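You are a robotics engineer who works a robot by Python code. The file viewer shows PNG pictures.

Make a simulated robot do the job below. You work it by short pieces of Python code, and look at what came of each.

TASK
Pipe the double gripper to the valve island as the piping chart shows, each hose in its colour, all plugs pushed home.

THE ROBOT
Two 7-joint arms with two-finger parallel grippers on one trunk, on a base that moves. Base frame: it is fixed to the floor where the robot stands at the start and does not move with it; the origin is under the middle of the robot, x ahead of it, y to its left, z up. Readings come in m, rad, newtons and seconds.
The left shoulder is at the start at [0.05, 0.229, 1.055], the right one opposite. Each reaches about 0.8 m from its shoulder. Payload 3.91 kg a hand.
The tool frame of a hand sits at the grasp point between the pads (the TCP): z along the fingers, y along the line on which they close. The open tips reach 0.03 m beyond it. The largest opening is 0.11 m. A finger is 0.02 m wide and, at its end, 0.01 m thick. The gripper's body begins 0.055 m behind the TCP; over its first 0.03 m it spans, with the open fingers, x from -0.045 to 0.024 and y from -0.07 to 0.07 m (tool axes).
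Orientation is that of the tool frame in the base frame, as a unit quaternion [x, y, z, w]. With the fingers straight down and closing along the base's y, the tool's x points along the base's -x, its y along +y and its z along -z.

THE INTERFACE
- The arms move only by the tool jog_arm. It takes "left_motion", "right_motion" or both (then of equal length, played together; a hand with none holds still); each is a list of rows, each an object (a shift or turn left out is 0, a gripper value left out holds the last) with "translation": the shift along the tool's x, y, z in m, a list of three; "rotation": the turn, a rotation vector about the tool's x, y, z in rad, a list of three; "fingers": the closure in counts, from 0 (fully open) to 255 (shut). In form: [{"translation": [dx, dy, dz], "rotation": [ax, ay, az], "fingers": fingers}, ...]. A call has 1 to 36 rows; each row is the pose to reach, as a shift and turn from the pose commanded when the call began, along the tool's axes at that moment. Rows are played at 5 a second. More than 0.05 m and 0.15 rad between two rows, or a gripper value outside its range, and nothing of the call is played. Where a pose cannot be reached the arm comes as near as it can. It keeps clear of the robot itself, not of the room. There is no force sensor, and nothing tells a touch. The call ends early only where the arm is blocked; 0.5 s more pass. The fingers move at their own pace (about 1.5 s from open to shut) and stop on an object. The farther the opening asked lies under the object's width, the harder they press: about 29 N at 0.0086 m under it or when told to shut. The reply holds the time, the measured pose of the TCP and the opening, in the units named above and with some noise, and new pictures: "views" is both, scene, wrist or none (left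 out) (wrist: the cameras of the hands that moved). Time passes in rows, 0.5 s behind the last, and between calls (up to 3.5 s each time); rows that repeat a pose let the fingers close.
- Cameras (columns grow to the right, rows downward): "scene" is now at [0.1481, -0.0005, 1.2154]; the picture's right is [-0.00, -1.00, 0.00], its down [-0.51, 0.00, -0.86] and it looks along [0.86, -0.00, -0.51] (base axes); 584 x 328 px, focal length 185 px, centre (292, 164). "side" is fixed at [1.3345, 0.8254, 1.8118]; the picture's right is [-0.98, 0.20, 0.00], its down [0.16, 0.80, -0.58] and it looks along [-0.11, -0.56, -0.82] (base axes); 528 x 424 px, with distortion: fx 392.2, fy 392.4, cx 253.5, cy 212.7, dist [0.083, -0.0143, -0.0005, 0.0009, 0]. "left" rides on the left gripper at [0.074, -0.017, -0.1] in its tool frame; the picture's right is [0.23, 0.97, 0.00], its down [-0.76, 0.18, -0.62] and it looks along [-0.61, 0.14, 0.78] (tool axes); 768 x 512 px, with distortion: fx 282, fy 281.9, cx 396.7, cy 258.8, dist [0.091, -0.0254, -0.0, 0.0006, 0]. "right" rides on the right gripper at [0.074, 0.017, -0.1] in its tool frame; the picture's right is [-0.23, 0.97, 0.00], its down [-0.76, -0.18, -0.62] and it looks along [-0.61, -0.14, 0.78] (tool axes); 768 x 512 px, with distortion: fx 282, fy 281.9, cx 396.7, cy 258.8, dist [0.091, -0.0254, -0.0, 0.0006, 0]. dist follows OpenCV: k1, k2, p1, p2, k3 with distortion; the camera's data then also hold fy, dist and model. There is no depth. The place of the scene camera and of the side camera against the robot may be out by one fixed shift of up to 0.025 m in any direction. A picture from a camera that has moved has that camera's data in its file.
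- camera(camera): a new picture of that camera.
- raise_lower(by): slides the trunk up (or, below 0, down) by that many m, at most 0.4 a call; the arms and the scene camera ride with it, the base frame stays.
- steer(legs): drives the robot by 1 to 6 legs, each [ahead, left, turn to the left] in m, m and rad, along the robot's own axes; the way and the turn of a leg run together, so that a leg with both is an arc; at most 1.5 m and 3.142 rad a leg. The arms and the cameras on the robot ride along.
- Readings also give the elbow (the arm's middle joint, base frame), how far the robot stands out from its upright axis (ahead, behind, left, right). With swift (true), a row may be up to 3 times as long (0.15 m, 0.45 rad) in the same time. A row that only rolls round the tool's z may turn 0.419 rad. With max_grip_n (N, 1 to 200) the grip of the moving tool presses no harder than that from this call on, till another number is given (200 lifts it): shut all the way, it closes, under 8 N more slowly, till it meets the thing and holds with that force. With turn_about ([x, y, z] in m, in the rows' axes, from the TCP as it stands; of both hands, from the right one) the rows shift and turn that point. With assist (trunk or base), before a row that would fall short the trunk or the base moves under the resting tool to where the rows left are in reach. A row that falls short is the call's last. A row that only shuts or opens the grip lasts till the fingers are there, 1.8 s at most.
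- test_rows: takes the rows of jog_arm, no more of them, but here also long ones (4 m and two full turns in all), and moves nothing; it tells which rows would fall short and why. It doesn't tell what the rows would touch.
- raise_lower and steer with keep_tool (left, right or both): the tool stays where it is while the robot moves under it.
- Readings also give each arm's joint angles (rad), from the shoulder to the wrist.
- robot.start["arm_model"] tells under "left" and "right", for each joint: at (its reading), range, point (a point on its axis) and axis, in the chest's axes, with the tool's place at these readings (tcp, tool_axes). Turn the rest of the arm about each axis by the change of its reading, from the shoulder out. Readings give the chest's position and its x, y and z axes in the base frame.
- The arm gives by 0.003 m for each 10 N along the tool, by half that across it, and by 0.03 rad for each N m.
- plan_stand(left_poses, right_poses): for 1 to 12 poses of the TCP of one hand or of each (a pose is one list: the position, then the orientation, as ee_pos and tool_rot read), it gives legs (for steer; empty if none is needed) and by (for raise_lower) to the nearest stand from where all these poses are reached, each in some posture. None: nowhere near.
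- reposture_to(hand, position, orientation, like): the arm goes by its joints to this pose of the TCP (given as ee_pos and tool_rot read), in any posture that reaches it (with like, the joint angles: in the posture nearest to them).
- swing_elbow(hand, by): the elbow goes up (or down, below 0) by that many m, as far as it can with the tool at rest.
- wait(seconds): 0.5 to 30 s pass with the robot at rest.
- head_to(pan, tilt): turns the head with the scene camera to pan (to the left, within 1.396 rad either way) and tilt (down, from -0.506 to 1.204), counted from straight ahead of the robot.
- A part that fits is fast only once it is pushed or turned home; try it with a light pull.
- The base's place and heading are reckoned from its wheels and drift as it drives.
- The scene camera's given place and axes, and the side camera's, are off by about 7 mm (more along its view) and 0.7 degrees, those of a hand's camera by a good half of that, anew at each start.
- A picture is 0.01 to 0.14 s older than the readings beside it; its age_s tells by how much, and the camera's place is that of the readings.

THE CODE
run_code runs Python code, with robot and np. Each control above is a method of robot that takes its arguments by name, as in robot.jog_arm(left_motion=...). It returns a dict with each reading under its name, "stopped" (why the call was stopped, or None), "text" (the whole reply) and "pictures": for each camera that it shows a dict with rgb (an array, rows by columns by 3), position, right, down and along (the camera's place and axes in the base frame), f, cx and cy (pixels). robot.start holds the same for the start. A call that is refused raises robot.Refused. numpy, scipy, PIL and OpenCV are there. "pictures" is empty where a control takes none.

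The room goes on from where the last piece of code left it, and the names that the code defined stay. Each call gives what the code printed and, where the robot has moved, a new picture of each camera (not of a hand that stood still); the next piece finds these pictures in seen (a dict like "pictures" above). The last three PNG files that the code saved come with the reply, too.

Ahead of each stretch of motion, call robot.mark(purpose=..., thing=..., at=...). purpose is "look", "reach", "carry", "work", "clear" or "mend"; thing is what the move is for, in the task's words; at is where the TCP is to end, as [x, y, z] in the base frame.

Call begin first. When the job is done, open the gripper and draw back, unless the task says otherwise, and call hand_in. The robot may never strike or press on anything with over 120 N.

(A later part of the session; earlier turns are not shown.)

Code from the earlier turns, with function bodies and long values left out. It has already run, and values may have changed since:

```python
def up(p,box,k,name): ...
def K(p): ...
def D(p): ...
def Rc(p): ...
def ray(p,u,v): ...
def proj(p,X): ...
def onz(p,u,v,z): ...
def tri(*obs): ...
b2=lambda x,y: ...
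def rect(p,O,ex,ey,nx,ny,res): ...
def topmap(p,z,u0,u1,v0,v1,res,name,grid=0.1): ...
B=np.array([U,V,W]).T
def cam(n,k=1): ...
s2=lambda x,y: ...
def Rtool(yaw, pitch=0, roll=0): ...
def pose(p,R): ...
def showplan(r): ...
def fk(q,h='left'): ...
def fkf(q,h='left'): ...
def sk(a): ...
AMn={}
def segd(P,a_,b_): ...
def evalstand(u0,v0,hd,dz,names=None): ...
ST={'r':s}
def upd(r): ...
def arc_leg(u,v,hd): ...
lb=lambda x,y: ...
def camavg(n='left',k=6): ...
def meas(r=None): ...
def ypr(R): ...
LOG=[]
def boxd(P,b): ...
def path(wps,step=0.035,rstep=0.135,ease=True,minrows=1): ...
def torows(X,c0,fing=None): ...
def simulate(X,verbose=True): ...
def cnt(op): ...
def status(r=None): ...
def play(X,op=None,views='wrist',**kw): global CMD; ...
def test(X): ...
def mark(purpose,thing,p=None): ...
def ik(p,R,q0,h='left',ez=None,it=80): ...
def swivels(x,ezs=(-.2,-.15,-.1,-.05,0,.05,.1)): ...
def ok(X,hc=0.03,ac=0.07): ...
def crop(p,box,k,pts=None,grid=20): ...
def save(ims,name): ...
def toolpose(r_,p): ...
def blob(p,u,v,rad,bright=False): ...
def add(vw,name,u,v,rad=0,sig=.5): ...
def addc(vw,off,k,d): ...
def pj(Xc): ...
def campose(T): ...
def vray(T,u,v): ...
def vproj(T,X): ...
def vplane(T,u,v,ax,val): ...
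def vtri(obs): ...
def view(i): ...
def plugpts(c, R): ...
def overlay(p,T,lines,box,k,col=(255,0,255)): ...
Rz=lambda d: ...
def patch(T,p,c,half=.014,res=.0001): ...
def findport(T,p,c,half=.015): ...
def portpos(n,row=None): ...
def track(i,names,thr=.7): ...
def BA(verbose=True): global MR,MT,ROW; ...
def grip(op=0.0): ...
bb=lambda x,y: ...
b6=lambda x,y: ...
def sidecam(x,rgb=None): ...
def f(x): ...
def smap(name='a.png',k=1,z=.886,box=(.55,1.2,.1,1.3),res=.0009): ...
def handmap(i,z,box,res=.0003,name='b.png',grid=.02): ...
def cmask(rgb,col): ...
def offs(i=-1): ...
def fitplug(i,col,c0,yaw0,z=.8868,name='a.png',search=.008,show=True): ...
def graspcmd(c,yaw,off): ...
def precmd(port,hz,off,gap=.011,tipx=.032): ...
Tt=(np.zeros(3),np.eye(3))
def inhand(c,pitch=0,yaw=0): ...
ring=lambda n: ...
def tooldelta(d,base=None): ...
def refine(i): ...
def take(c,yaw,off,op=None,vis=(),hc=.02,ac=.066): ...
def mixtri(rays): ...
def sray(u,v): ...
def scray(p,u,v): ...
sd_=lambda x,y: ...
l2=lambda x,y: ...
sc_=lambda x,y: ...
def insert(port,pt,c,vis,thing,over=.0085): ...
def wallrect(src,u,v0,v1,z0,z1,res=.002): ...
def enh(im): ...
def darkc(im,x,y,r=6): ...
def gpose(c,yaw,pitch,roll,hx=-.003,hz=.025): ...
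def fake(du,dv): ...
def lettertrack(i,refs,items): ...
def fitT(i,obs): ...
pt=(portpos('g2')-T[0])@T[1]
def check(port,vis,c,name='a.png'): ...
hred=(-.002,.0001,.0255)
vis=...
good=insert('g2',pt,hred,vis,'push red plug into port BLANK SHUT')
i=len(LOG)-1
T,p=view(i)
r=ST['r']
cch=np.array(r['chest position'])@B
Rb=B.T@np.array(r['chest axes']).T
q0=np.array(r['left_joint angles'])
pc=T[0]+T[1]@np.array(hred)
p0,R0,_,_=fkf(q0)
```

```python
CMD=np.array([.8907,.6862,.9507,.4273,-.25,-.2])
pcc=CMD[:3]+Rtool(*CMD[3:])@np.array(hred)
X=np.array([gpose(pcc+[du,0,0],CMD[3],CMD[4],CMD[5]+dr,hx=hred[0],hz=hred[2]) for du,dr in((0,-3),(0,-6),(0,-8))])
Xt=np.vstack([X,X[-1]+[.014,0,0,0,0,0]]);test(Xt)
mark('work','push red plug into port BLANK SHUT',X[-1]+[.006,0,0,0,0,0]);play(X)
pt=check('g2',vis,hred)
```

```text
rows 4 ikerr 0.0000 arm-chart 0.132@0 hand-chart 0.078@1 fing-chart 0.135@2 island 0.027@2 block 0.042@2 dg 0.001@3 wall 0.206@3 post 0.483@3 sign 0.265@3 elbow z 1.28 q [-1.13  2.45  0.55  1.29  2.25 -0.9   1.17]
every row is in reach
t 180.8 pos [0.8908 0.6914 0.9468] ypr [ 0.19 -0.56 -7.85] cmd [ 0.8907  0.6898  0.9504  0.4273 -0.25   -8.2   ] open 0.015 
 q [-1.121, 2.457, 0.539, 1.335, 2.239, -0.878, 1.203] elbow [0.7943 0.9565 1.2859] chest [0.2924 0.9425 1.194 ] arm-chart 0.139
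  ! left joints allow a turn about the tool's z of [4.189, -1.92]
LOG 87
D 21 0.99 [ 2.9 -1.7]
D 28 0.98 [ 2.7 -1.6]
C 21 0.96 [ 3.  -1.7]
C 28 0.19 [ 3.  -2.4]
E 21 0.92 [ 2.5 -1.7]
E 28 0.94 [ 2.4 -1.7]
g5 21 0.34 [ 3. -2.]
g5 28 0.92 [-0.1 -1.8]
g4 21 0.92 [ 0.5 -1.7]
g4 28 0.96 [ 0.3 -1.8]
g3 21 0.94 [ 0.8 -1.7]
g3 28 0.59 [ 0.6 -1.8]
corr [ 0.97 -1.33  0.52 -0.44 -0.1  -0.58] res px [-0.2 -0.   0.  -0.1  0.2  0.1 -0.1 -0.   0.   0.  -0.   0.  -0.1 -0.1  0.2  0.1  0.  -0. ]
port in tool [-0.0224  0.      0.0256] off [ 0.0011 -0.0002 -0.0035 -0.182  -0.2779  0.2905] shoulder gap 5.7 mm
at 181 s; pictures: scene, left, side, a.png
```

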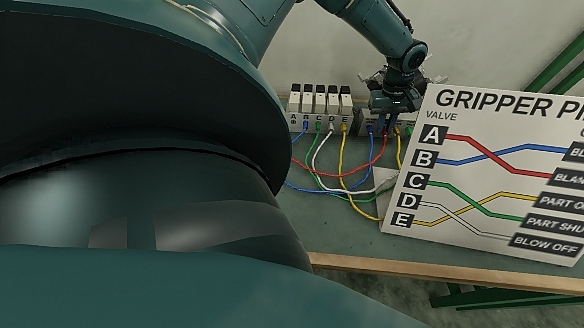

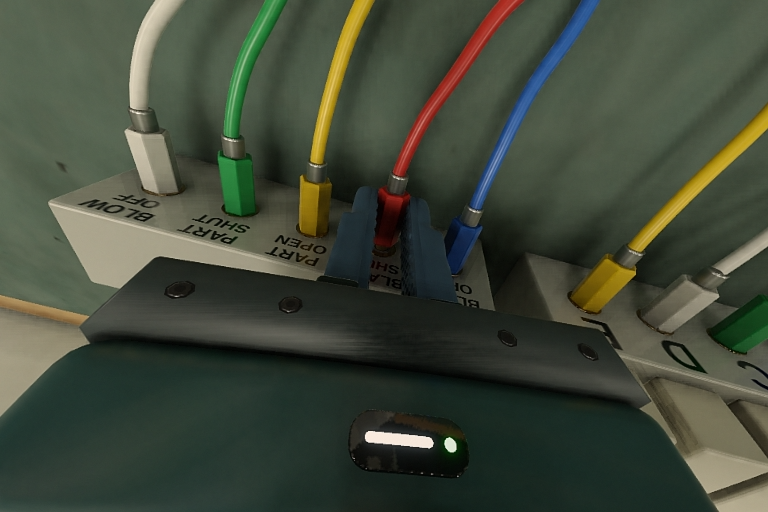

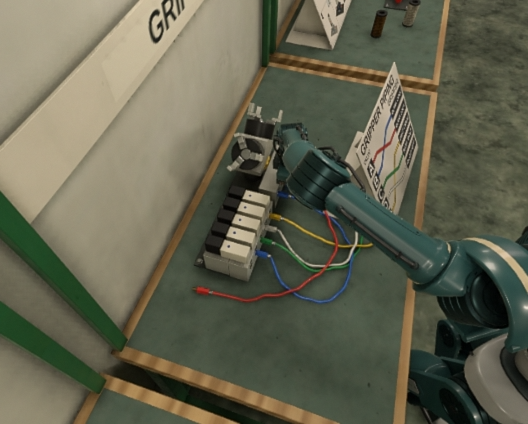

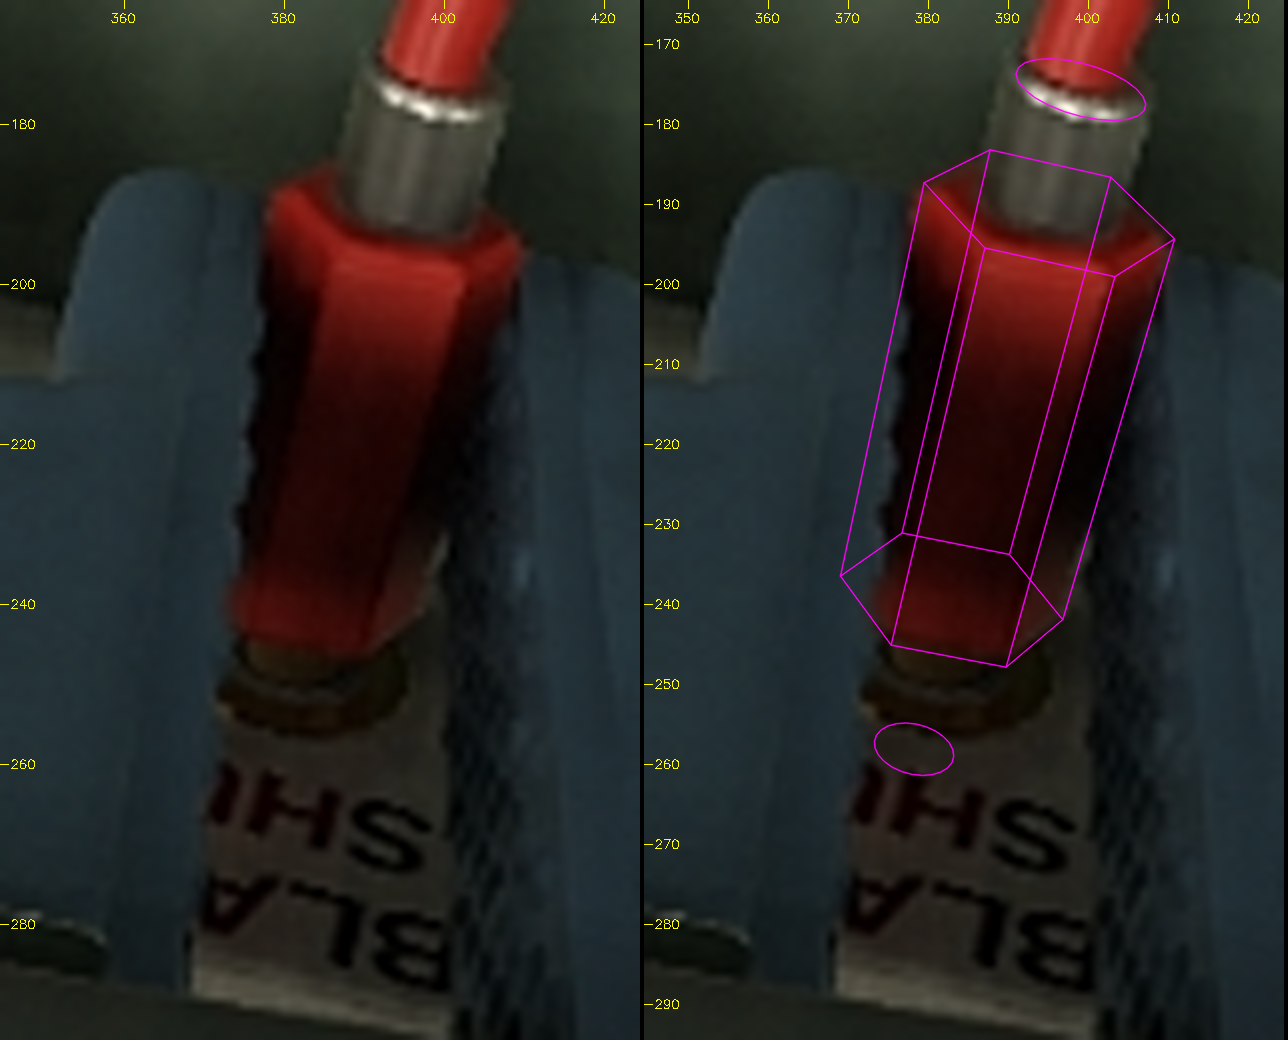

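```python
a1=CMD.copy();a2=tooldelta([-.0118,0,0])
X=np.array([a1+(a2-a1)*t for t in(.35,.7,1)])
assert robot.test_rows(left_motion=torows(X,CMD))['text'].startswith('every')
mark('work','push red plug into port BLANK SHUT',tooldelta([-.0057,0,0]));play(X)
p1=check('g2',vis,hred,'a.png')
if hred[0]-.0147-p1[0]<.0012:
    a3=tooldelta([.0105,0,0]);play(np.array([(CMD+a3)/2,a3]))
    p2=check('g2',vis,hred,'b.png');print('moved under pull %.2f mm'%((p1[0]-p2[0])*1e3))
```

```text
t 181.7 pos [0.8978 0.6919 0.9474] ypr [ 0.15 -1.17 -7.78] cmd [ 0.9025  0.6899  0.9504  0.4273 -0.25   -8.2   ] open 0.015 
 q [-1.145, 2.456, 0.557, 1.29, 2.258, -0.906, 1.162] elbow [0.7939 0.9555 1.2828] chest [0.2909 0.9431 1.1956] arm-chart 0.144
  ! left joints allow a turn about the tool's z of [4.189, -1.92]
LOG 88
D 21 0.99 [ 1.8 -0.1]
D 28 0.98 [ 1.6 -0. ]
C 21 0.69 [ 1.3 -0.1]
C 28 0.32 [ 3.  -0.2]
E 21 0.96 [ 1.8 -0. ]
E 28 0.97 [1.7 0.1]
g5 21 0.29 [ 3.  -0.5]
g5 28 0.94 [ 1.1 -0. ]
g4 21 0.94 [1.5 0.2]
g4 28 0.96 [ 1.2 -0. ]
g3 21 0.95 [1.5 0.2]
g3 28 0.53 [1.5 0.1]
corr [ 0.17 -1.57 -0.29 -1.02 -0.06 -0.52] res px [-0.   0.1  0.2  0.1 -0.2 -0.  -0.1 -0.1  0.   0.1 -0.2 -0.2  0.2  0.2 -0.  -0.2]
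port in tool [-0.0166 -0.0001  0.0257] off [-0.0046 -0.0002 -0.0032 -0.3095 -0.9284  0.4855] shoulder gap -0.1 mm
t 182.4 pos [0.8973 0.692  0.9469] ypr [ 0.33 -0.15 -8.1 ] cmd [ 0.892   0.6899  0.9504  0.4273 -0.25   -8.2   ] open 0.015 
 q [-1.124, 2.457, 0.539, 1.325, 2.234, -0.878, 1.197] elbow [0.7942 0.9563 1.2852] chest [0.292  0.9424 1.1945] arm-chart 0.141
  ! left joints allow a turn about the tool's z of [4.189, -1.92]
LOG 89
D 21 0.98 [ 0.5 -0.2]
D 28 0.98 [ 0.4 -0.2]
C 21 0.67 [-0.1 -0.3]
C 28 0.39 [ 3. -0.]
E 21 0.96 [ 0.7 -0.2]
E 28 0.97 [ 0.6 -0.1]
g5 21 0.25 [1.  1.9]
g5 28 0.93 [ 1.4 -0.3]
g4 21 0.95 [ 1.5 -0.2]
g4 28 0.96 [ 1.3 -0.3]
g3 21 0.94 [ 1.4 -0.1]
g3 28 0.53 [ 1.1 -0.2]
corr [-0.31 -1.17  0.62 -0.56 -0.09 -0.62] res px [-0.1  0.   0.1  0.1 -0.1  0.   0.  -0.1  0.1  0.1 -0.2 -0.1  0.1  0.1 -0.1 -0.2]
port in tool [-0.0166 -0.      0.0256] off [ 0.0054 -0.0001 -0.0037 -0.1026  0.1526  0.1539] shoulder gap -0.1 mm
moved under pull -0.00 mm
at 182 s; pictures: scene, left, side, a.png, b.png
```

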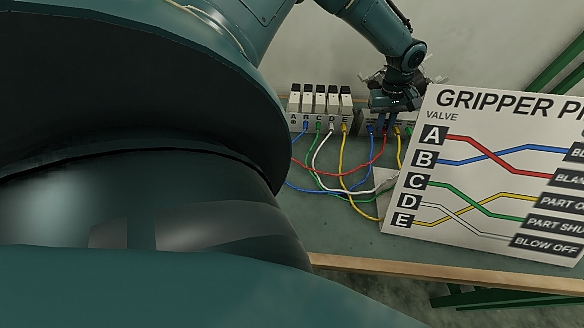

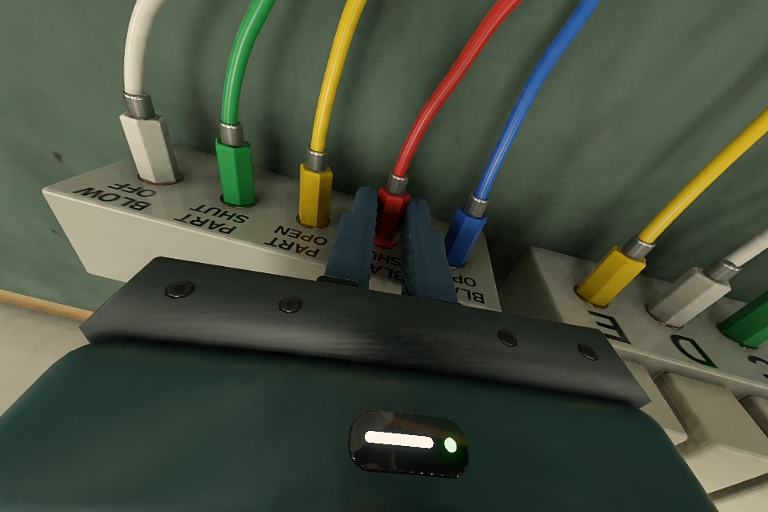

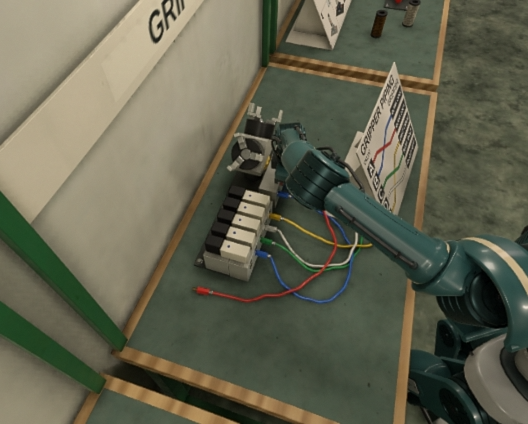

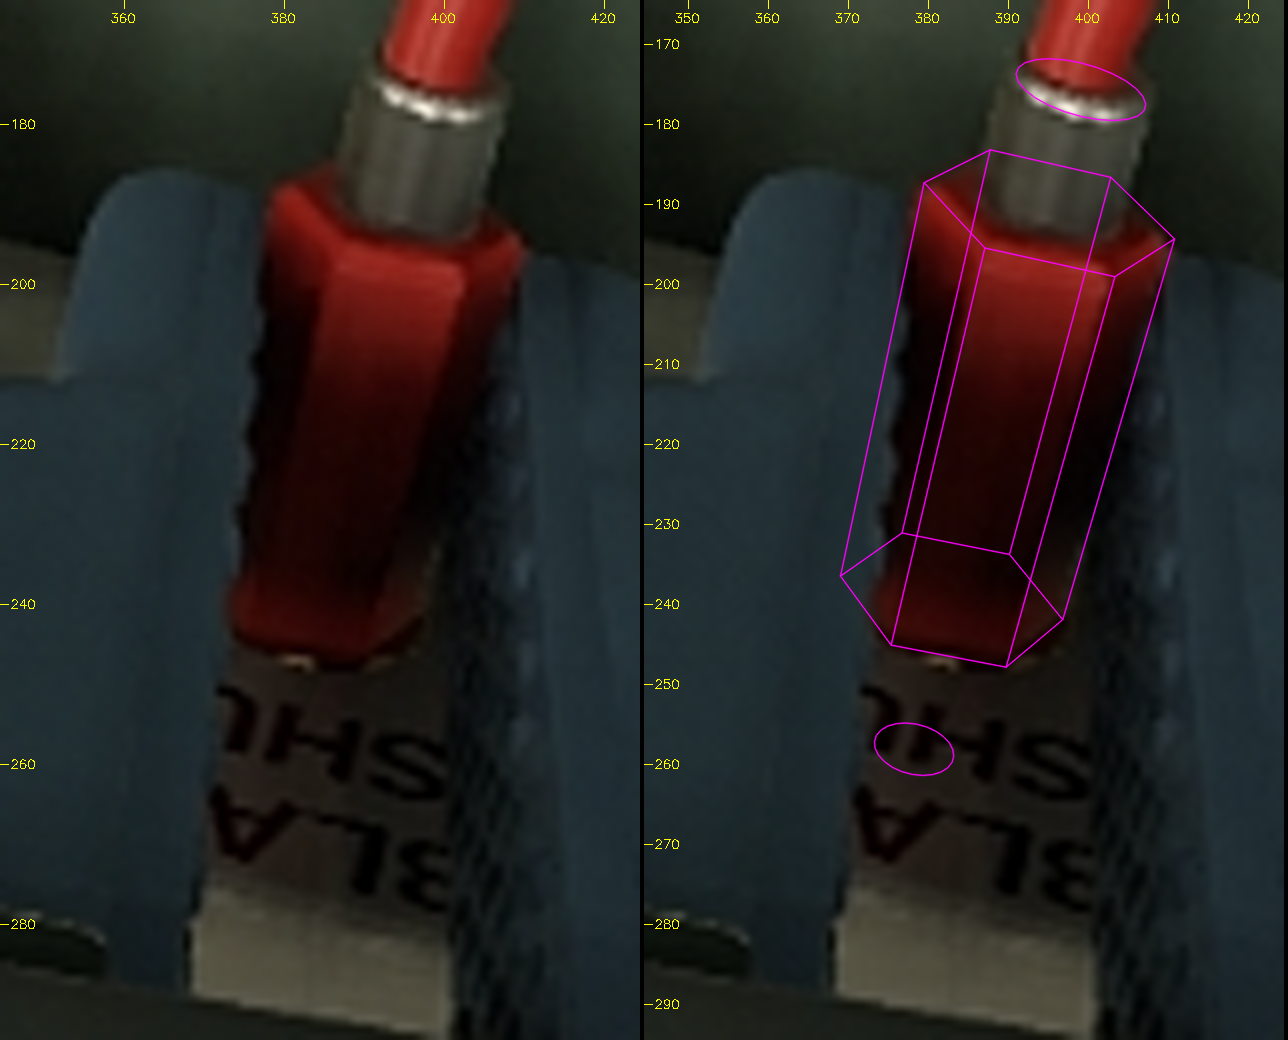

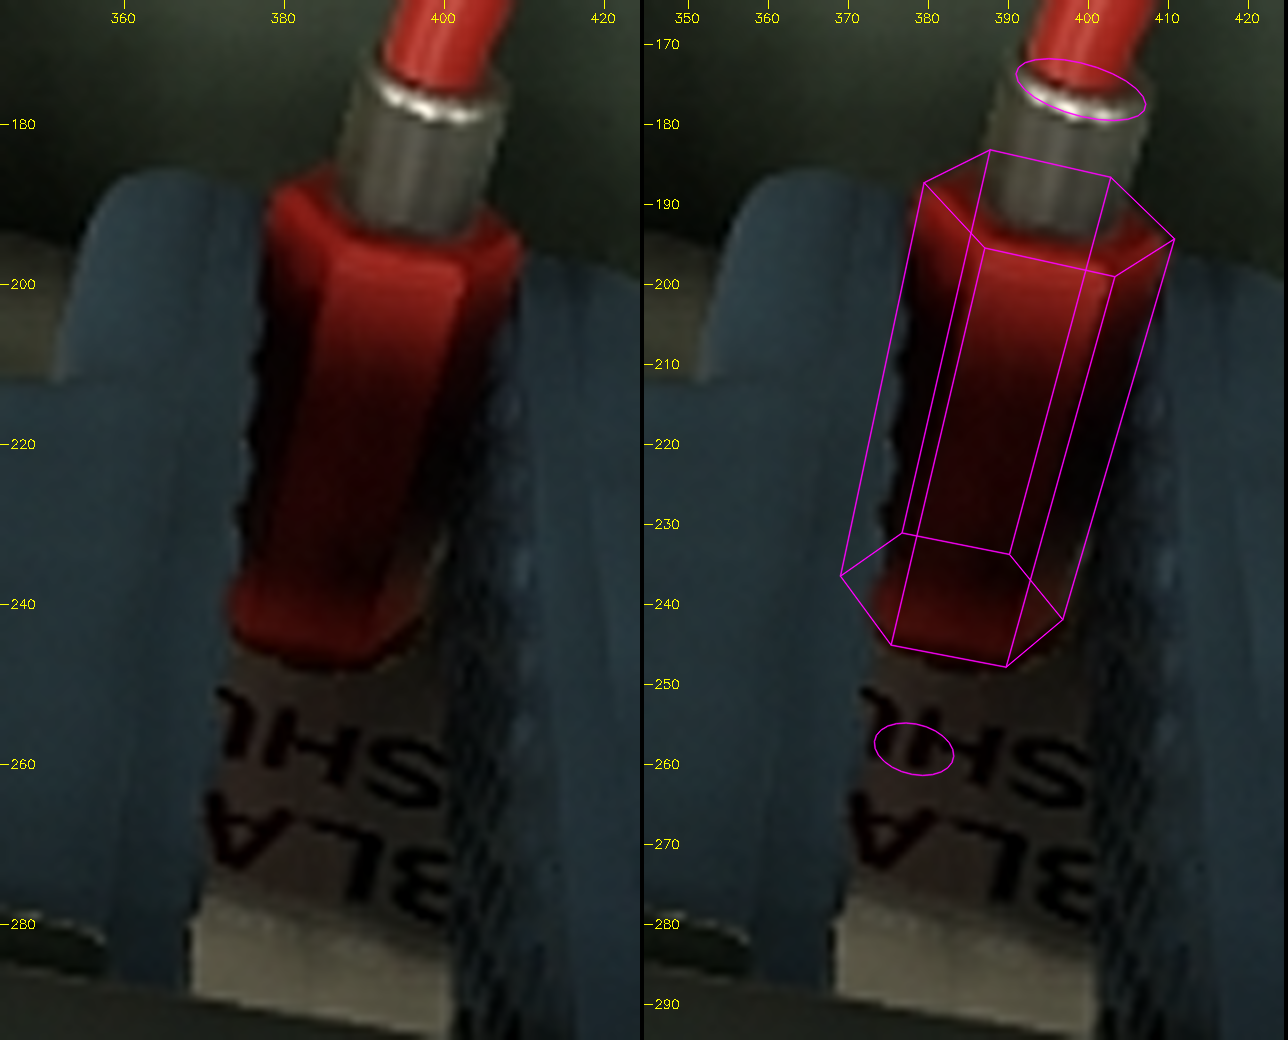

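```python
mark('clear','let go of the red plug',CMD);play([CMD],op=.027,views='none')
X=path([CMD+[-.009,.002,.025,0,0,0],[.864,.73,.99,0,0,-5],[.86,.93,1.0,0,0,-1],[.895,1.05,.995,2,0,-2],[1.0,1.056,.955,3,0,-2]])
g=ok(X,hc=.03)
if g:
    mark('reach','free plug of the red hose',X[-1]);play(X,op=np.interp(np.arange(len(X)),[0,4,8],[.027,.027,.032]))
    i=len(LOG)-1;print(offs(i));c,yw=fitplug(i,'red',(1.01,1.053),3)
    handmap(i,.8868,(.9,1.08,.95,1.13),res=.0002)
```

```text
t 183.1 pos [0.8948 0.6926 0.9479] ypr [ 0.33 -0.15 -8.1 ] cmd [ 0.892   0.6899  0.9504  0.4273 -0.25   -8.2   ] open 0.0269 
 q [-1.117, 2.454, 0.538, 1.335, 2.229, -0.876, 1.204] elbow [0.7936 0.9598 1.2872] chest [0.2916 0.9445 1.1948] arm-chart 0.141
  ! left joints allow a turn about the tool's z of [4.189, -1.92]
LOG 90
rows 17 ikerr 0.0000 arm-chart 0.125@2 hand-chart 0.038@3 fing-chart 0.132@1 island 0.025@16 block 0.059@0 dg 0.019@0 wall 0.110@16 post 0.133@16 sign 0.218@15 elbow z 1.25 q [ 0.24  1.77 -0.66  1.38  1.89 -1.18  0.66]
every row is in reach
t 187.0 pos [1.0019 1.058  0.955 ] ypr [ 2.68  0.29 -1.7 ] cmd [ 1.     1.056  0.955  3.     0.    -2.   ] open 0.0317 
 q [0.18, 1.782, -0.632, 1.37, 1.909, -1.166, 0.642] elbow [0.759  1.2073 1.2501] chest [0.2909 0.9431 1.1946] arm-chart 0.377
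  ! left joints allow a turn about the tool's z of [3.665, -2.443]
LOG 91
[ 0.0022  0.0015 -0.0001 -0.3281  0.2821  0.2593]
red plug [1.0079 1.0528 0.8868] yaw 5.8 fit 0.97
at 187 s; pictures: scene, left, side, a.png, b.png
```

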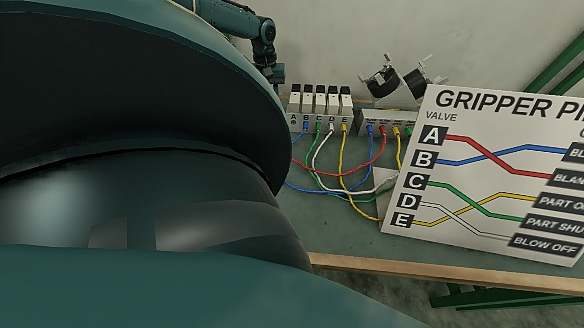

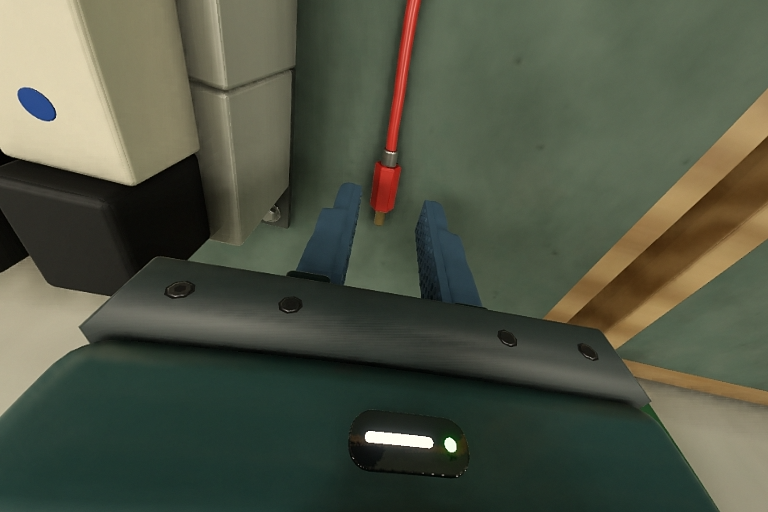

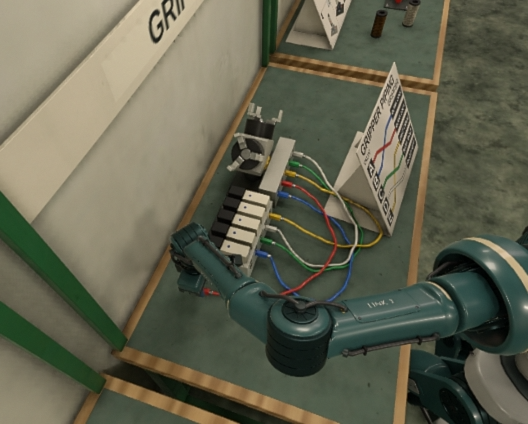

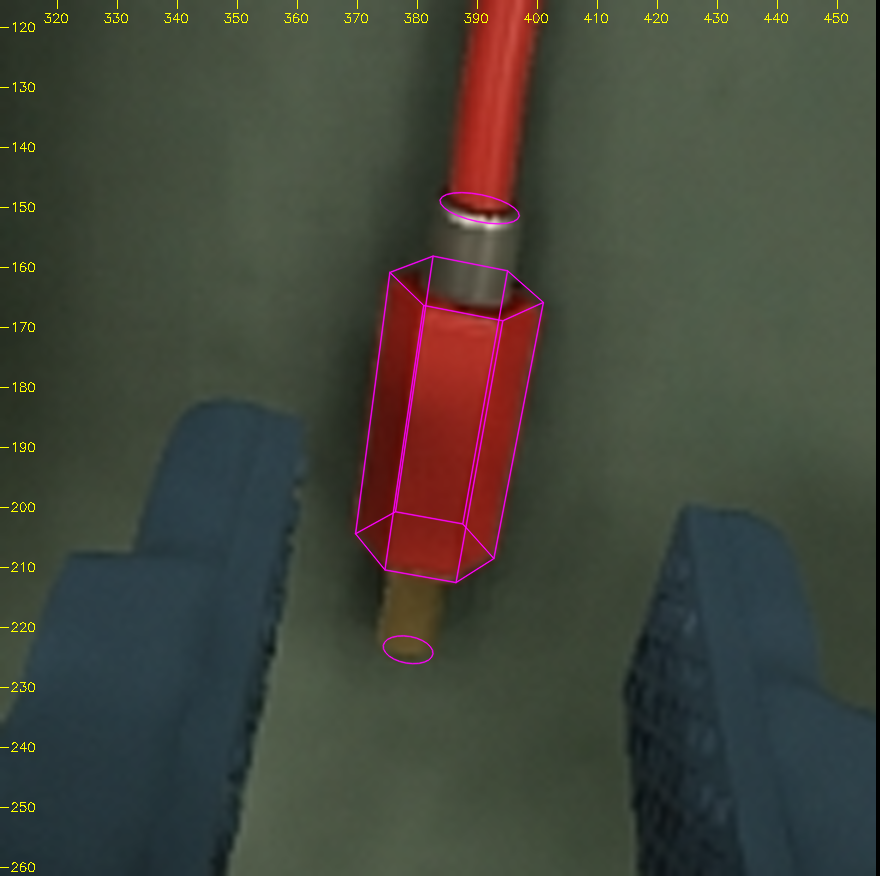

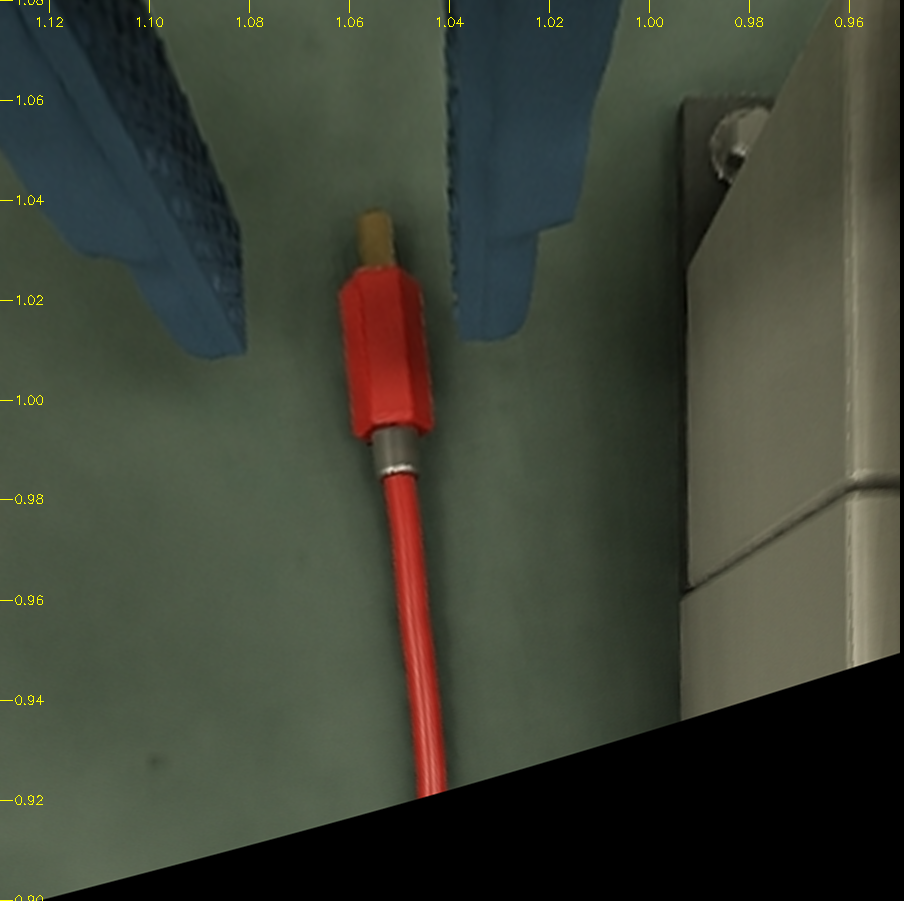

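```python
off=np.array([.002,.0015,0,-.3,.28,.26])
G=gpose(c,yw,0,-2,hx=-.003,hz=.025)-off;X=path([G],step=.018)
assert ok(X,hc=.03)
mark('reach','free plug of the red hose',G);play(X,op=.028,views='none');r=grip(0.0)
i=len(LOG)-1;T,p=view(i);h=(c-T[0])@T[1];print('plug in hand',h,ypr(T[1]))
save([crop(p,(345,165,425,295),8),overlay(p,Tt,inhand((h[0],.0001,h[2])),(345,165,425,295),8)],'a.png')
```

```text
rows 4 ikerr 0.0000 arm-chart 0.377@0 hand-chart 0.339@0 fing-chart 0.443@0 island 0.005@3 block 0.242@3 dg 0.209@3 wall 0.105@3 post 0.134@0 sign 0.227@0 elbow z 1.22 q [ 0.14  1.68 -0.6   1.33  1.84 -1.14  0.71]
every row is in reach
t 188.4 pos [1.0051 1.0548 0.9119] ypr [ 6.07 -0.21 -1.8 ] cmd [ 1.0028  1.0518  0.9118  6.1333 -0.28   -2.26  ] open 0.0275 
 q [0.148, 1.66, -0.593, 1.309, 1.813, -1.152, 0.709] elbow [0.7669 1.2035 1.2135] chest [0.2909 0.9431 1.1946] arm-chart 0.377
  ! left joints allow a turn about the tool's z of [3.665, -2.269]
LOG 92
t 189.2 pos [1.0052 1.0548 0.9119] ypr [ 6.07 -0.21 -1.8 ] cmd [ 1.0028  1.0518  0.9118  6.1333 -0.28   -2.26  ] open 0.0147 
 q [0.148, 1.662, -0.593, 1.309, 1.813, -1.152, 0.709] elbow [0.7668 1.2035 1.214 ] chest [0.2909 0.9431 1.1946] arm-chart 0.377
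  ! left joints allow a turn about the tool's z of [3.665, -2.269]
LOG 93
plug in hand [-0.0022 -0.0009  0.0249] [ 6.048  -0.2166 -1.8594]
at 189 s; pictures: scene, left, side, a.png
```

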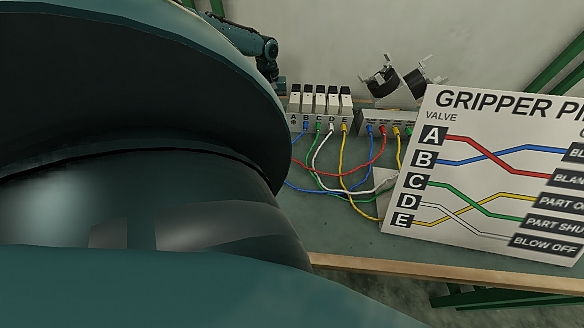

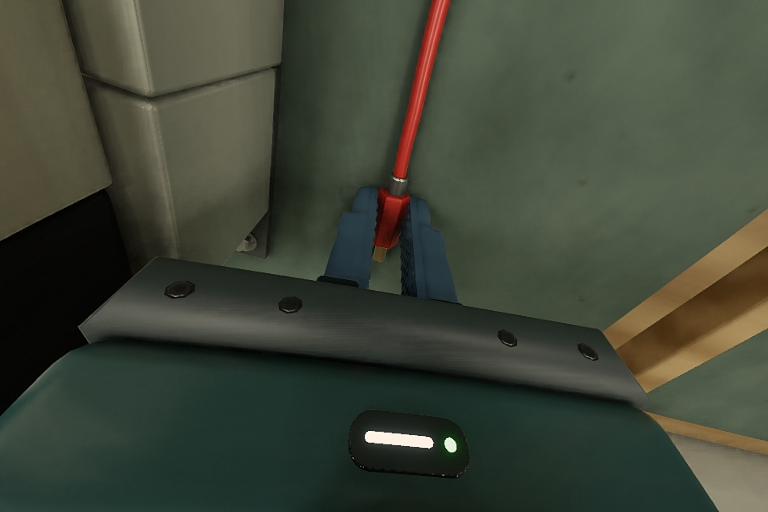

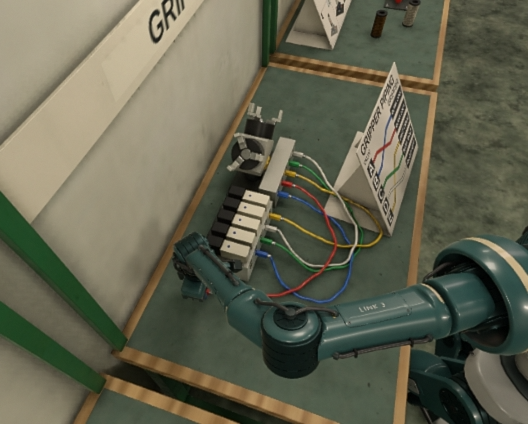

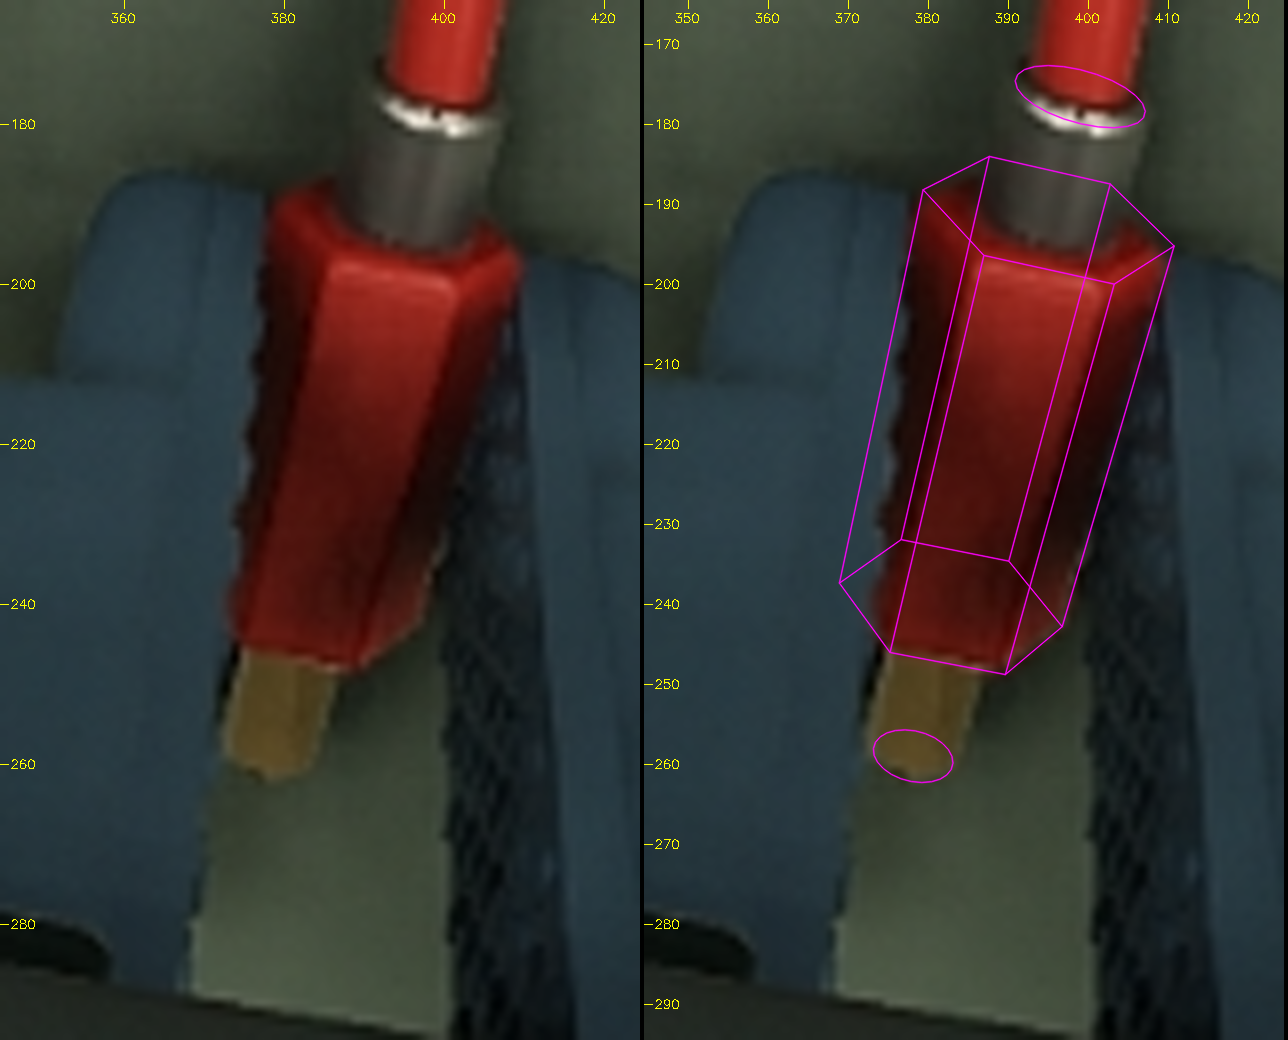

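```python
hred=(-.0026,0.0,.0249)
off=np.array([.002,.0005,-.0012,-.2,.2,.3])
Pp=precmd('A',hred[2],off,gap=.009,tipx=.0285-hred[0]);print(Pp)
X=path([[.985,1.06,.945,5,0,-2],[.90,1.06,.968,2,0,-1],[.868,1.02,.972,.6,0,-.3],Pp+[-.002,.004,.016,0,0,0],Pp],step=.028)
g=ok(X,hc=.03);test(np.vstack([X,X[-1]+[.032,0,0,0,0,0]]))
if g:
    mark('carry','red plug to port A',X[-1]);play(X)
    visA=([59,60,48,76],[('B',.016,0,.0065),('C',.016,0,.0065),('D',.016,0,.0065),('E',.016,0,.0065),('A',0,.003,.005)])
    pt=check('A',visA,hred)
```

```text
[ 0.8696  0.9654  0.9475  0.6773 -0.2    -0.3   ]
rows 11 ikerr 0.0000 arm-chart 0.269@10 hand-chart 0.205@9 fing-chart 0.295@9 island 0.009@10 block 0.166@10 dg 0.134@10 wall 0.110@0 post 0.137@0 sign 0.232@1 elbow z 1.31 q [-0.04  1.98 -0.5   1.95  1.82 -0.94  1.17]
every row is in reach
rows 12 ikerr 0.0000 arm-chart 0.269@10 hand-chart 0.205@9 fing-chart 0.295@9 island 0.009@10 block 0.165@11 dg 0.125@11 wall 0.110@0 post 0.137@0 sign 0.232@1 elbow z 1.29 q [-0.09  1.92 -0.41  1.82  1.83 -1.02  1.08]
every row is in reach
t 191.9 pos [0.8716 0.9685 0.9473] ypr [ 0.54 -0.    0.  ] cmd [ 0.8696  0.9654  0.9475  0.6773 -0.2    -0.3   ] open 0.0147 
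 q [-0.038, 1.976, -0.497, 1.946, 1.81, -0.948, 1.162] elbow [0.7543 1.1849 1.3071] chest [0.291  0.9432 1.1944] arm-chart 0.271
  ! left joints allow a turn about the tool's z of [4.189, -2.443]
LOG 94
B 59 0.45 [1.7 0.7]
B 60 0.49 [1.9 0.7]
B 48 0.64 [1.3 0.6]
B 76 0.75 [1.4 0.3]
C 59 0.52 [1.6 0.8]
C 60 0.52 [1.6 0.8]
C 48 0.38 [0.9 0.7]
C 76 0.48 [1.4 0.4]
D 59 0.97 [1.5 0.7]
D 60 0.97 [1.5 0.8]
D 48 0.95 [1.5 0.6]
D 76 0.83 [1.8 0.3]
E 59 0.89 [1.6 0.7]
E 60 0.88 [1.5 0.8]
E 48 0.88 [1.5 0.6]
E 76 0.85 [1.9 0.3]
A 59 0.95 [1.7 1. ]
A 60 0.95 [1.9 0.9]
A 48 0.92 [1.  0.8]
A 76 0.88 [0.8 0.7]
corr [-0.23 -1.4  -0.52  0.33  0.11 -0.57] res px [ 0.2 -0.   0.3 -0.2  0.   0.1 -1.2  0.3  0.1 -0.1  0.6 -0.2  0.1  0.  -1.6  0.2 -0.5 -0.3 -0.9 -0.3  0.6  0.1  0.9  0.3]
port in tool [-0.0396 -0.001   0.0251] off [ 0.0025  0.0014 -0.001  -0.1026  0.1889  0.264 ] shoulder gap 22.3 mm
at 192 s; pictures: scene, left, side, a.png
```

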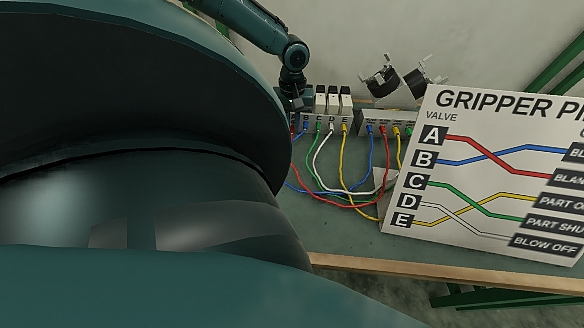

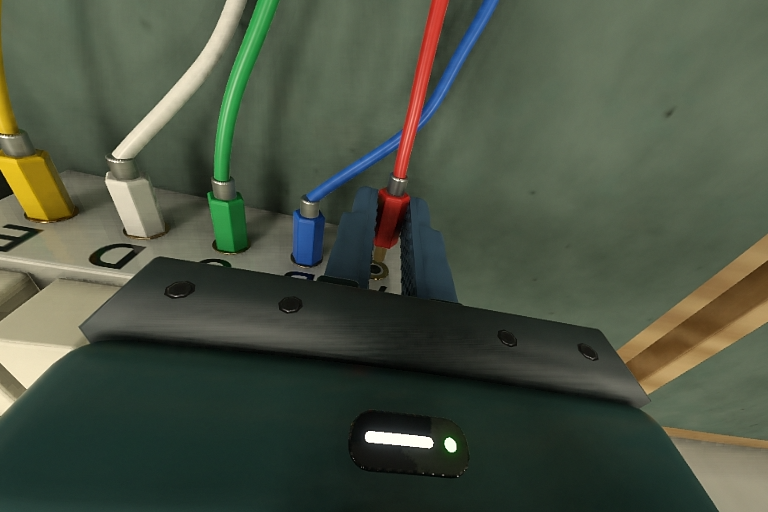

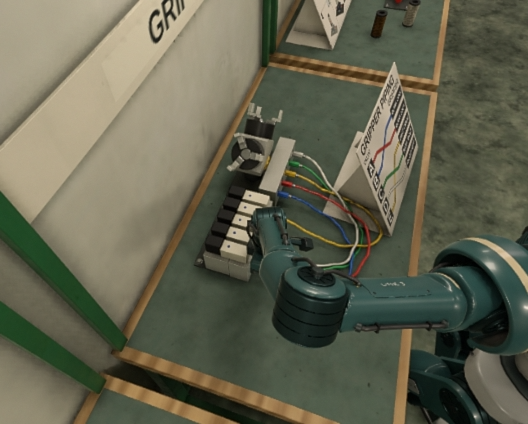

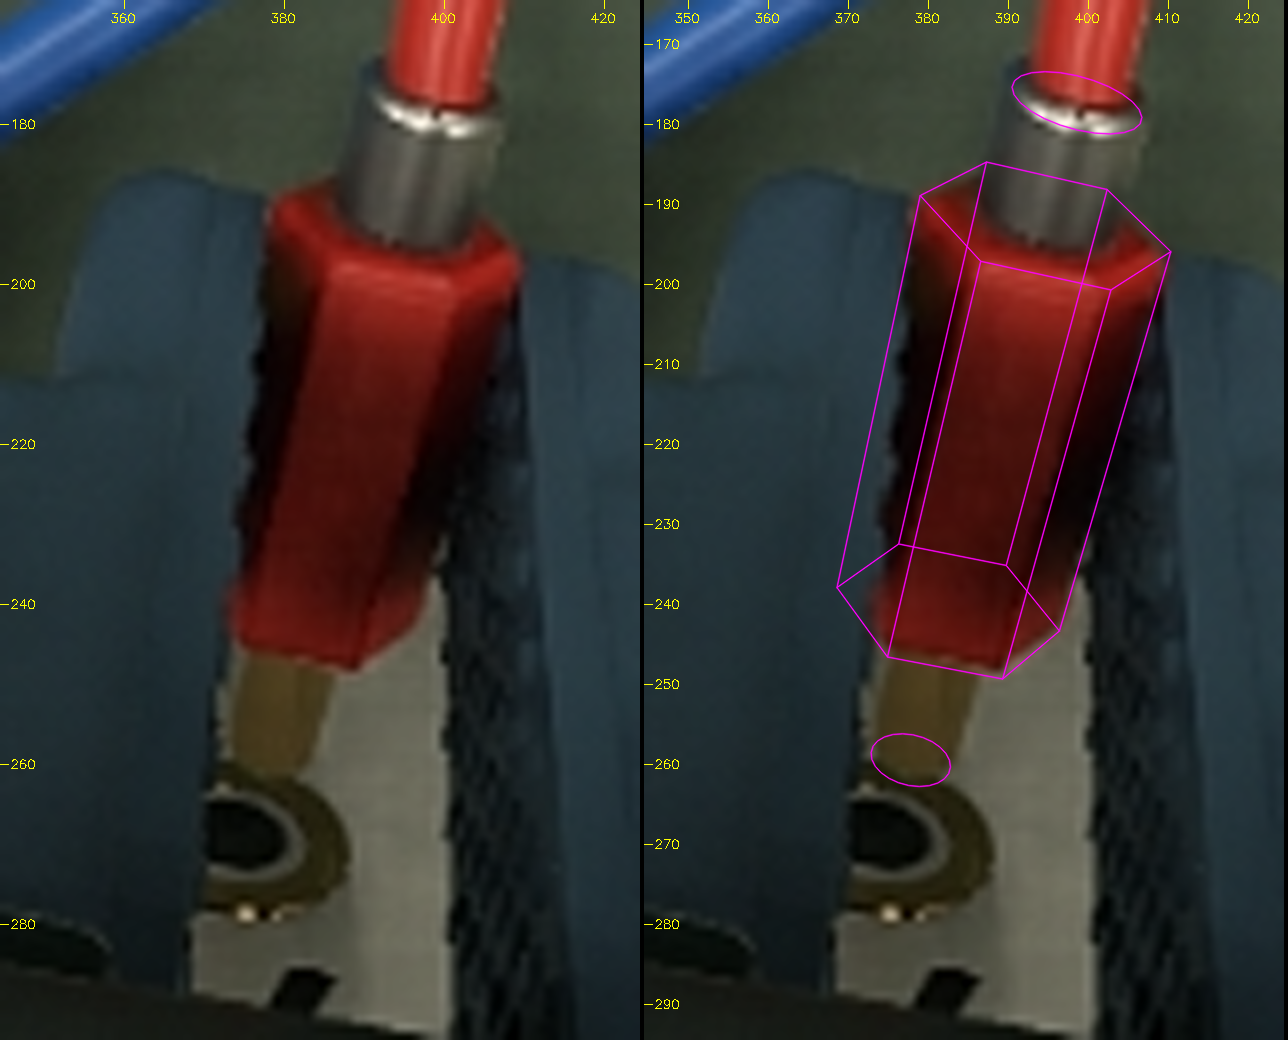

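```python
visA=([59,60,48],[('B',.016,0,.0065),('C',.016,0,.0065),('D',.016,0,.0065),('E',.016,0,.0065),('A',.016,.003,.005)])
good=insert('A',pt,hred,visA,'push red plug into port A');print(good)
```

```text
t 193.6 pos [0.8966 0.968  0.946 ] ypr [ 0.54 -0.89  0.24] cmd [ 0.9001  0.9647  0.9472  0.6773 -0.2    -0.3   ] open 0.0147 
 q [-0.082, 1.911, -0.419, 1.831, 1.829, -1.026, 1.084] elbow [0.7603 1.1853 1.2903] chest [0.2896 0.9434 1.1954] arm-chart 0.285
  ! left joints allow a turn about the tool's z of [4.014, -2.443]
LOG 95
B 59 0.61 [2.4 2.4]
B 60 0.65 [2.5 2.4]
B 48 0.75 [2.  2.2]
C 59 0.97 [3.  2.4]
C 60 0.96 [3.  2.4]
C 48 0.67 [2.8 2.3]
D 59 0.84 [3.  2.5]
D 60 0.84 [3.  2.6]
D 48 0.84 [3.  2.4]
E 59 0.30 [3.  2.4]
E 60 0.29 [3.  2.5]
E 48 0.30 [3.  2.3]
A 59 0.97 [1.7 2.4]
A 60 0.96 [1.9 2.5]
A 48 0.98 [1.  2.3]
corr [-1.01 -1.98 -1.07 -1.6   0.03 -0.53] res px [-0.9 -0.1 -0.9 -0.1  0.2  0.   0.4 -0.1  0.   0.1  0.1 -0.  -0.3 -0.2  1.4  0.4]
port in tool [-0.0164  0.0002  0.024 ] off [-0.0045  0.001  -0.0016 -0.1357 -0.6228  0.6014] shoulder gap -0.9 mm
t 194.3 pos [0.8961 0.9681 0.9455] ypr [ 0.43  0.25 -0.05] cmd [ 0.8896  0.9646  0.9472  0.6773 -0.2    -0.3   ] open 0.0147 
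 q [-0.066, 1.929, -0.443, 1.859, 1.812, -0.998, 1.11] elbow [0.7607 1.1866 1.2946] chest [0.2919 0.9445 1.1955] arm-chart 0.283
  ! left joints allow a turn about the tool's z of [4.014, -2.443]
LOG 96
B 59 0.61 [2.6 0.9]
B 60 0.65 [2.8 0.9]
B 48 0.74 [2.2 0.8]
C 59 0.97 [3.  0.9]
C 60 0.97 [3. 1.]
C 48 0.67 [2.7 0.8]
D 59 0.95 [3.  0.9]
D 60 0.95 [3.  0.9]
D 48 0.93 [3.  0.8]
E 59 0.30 [2.8 0.9]
E 60 0.29 [3.  0.9]
E 48 0.31 [3.  0.8]
A 59 0.97 [2.4 1. ]
A 60 0.97 [2.6 1. ]
A 48 0.98 [1.7 0.8]
corr [-0.55 -2.51 -0.23 -0.5   0.01 -0.53] res px [-0.3 -0.1 -0.2 -0.2  0.2  0.   0.2  0.  -0.   0.1 -0.  -0.1 -0.4 -0.2  1.3  0.4]
port in tool [-0.0166  0.0003  0.0242] off [ 0.0053  0.0011 -0.0017 -0.1642  0.391   0.2898] shoulder gap -0.7 mm
moved under pull 0.27 mm; lag push -7.0 pull 2.8
True
at 194 s; pictures: scene, left, side, a.png, b.png
```

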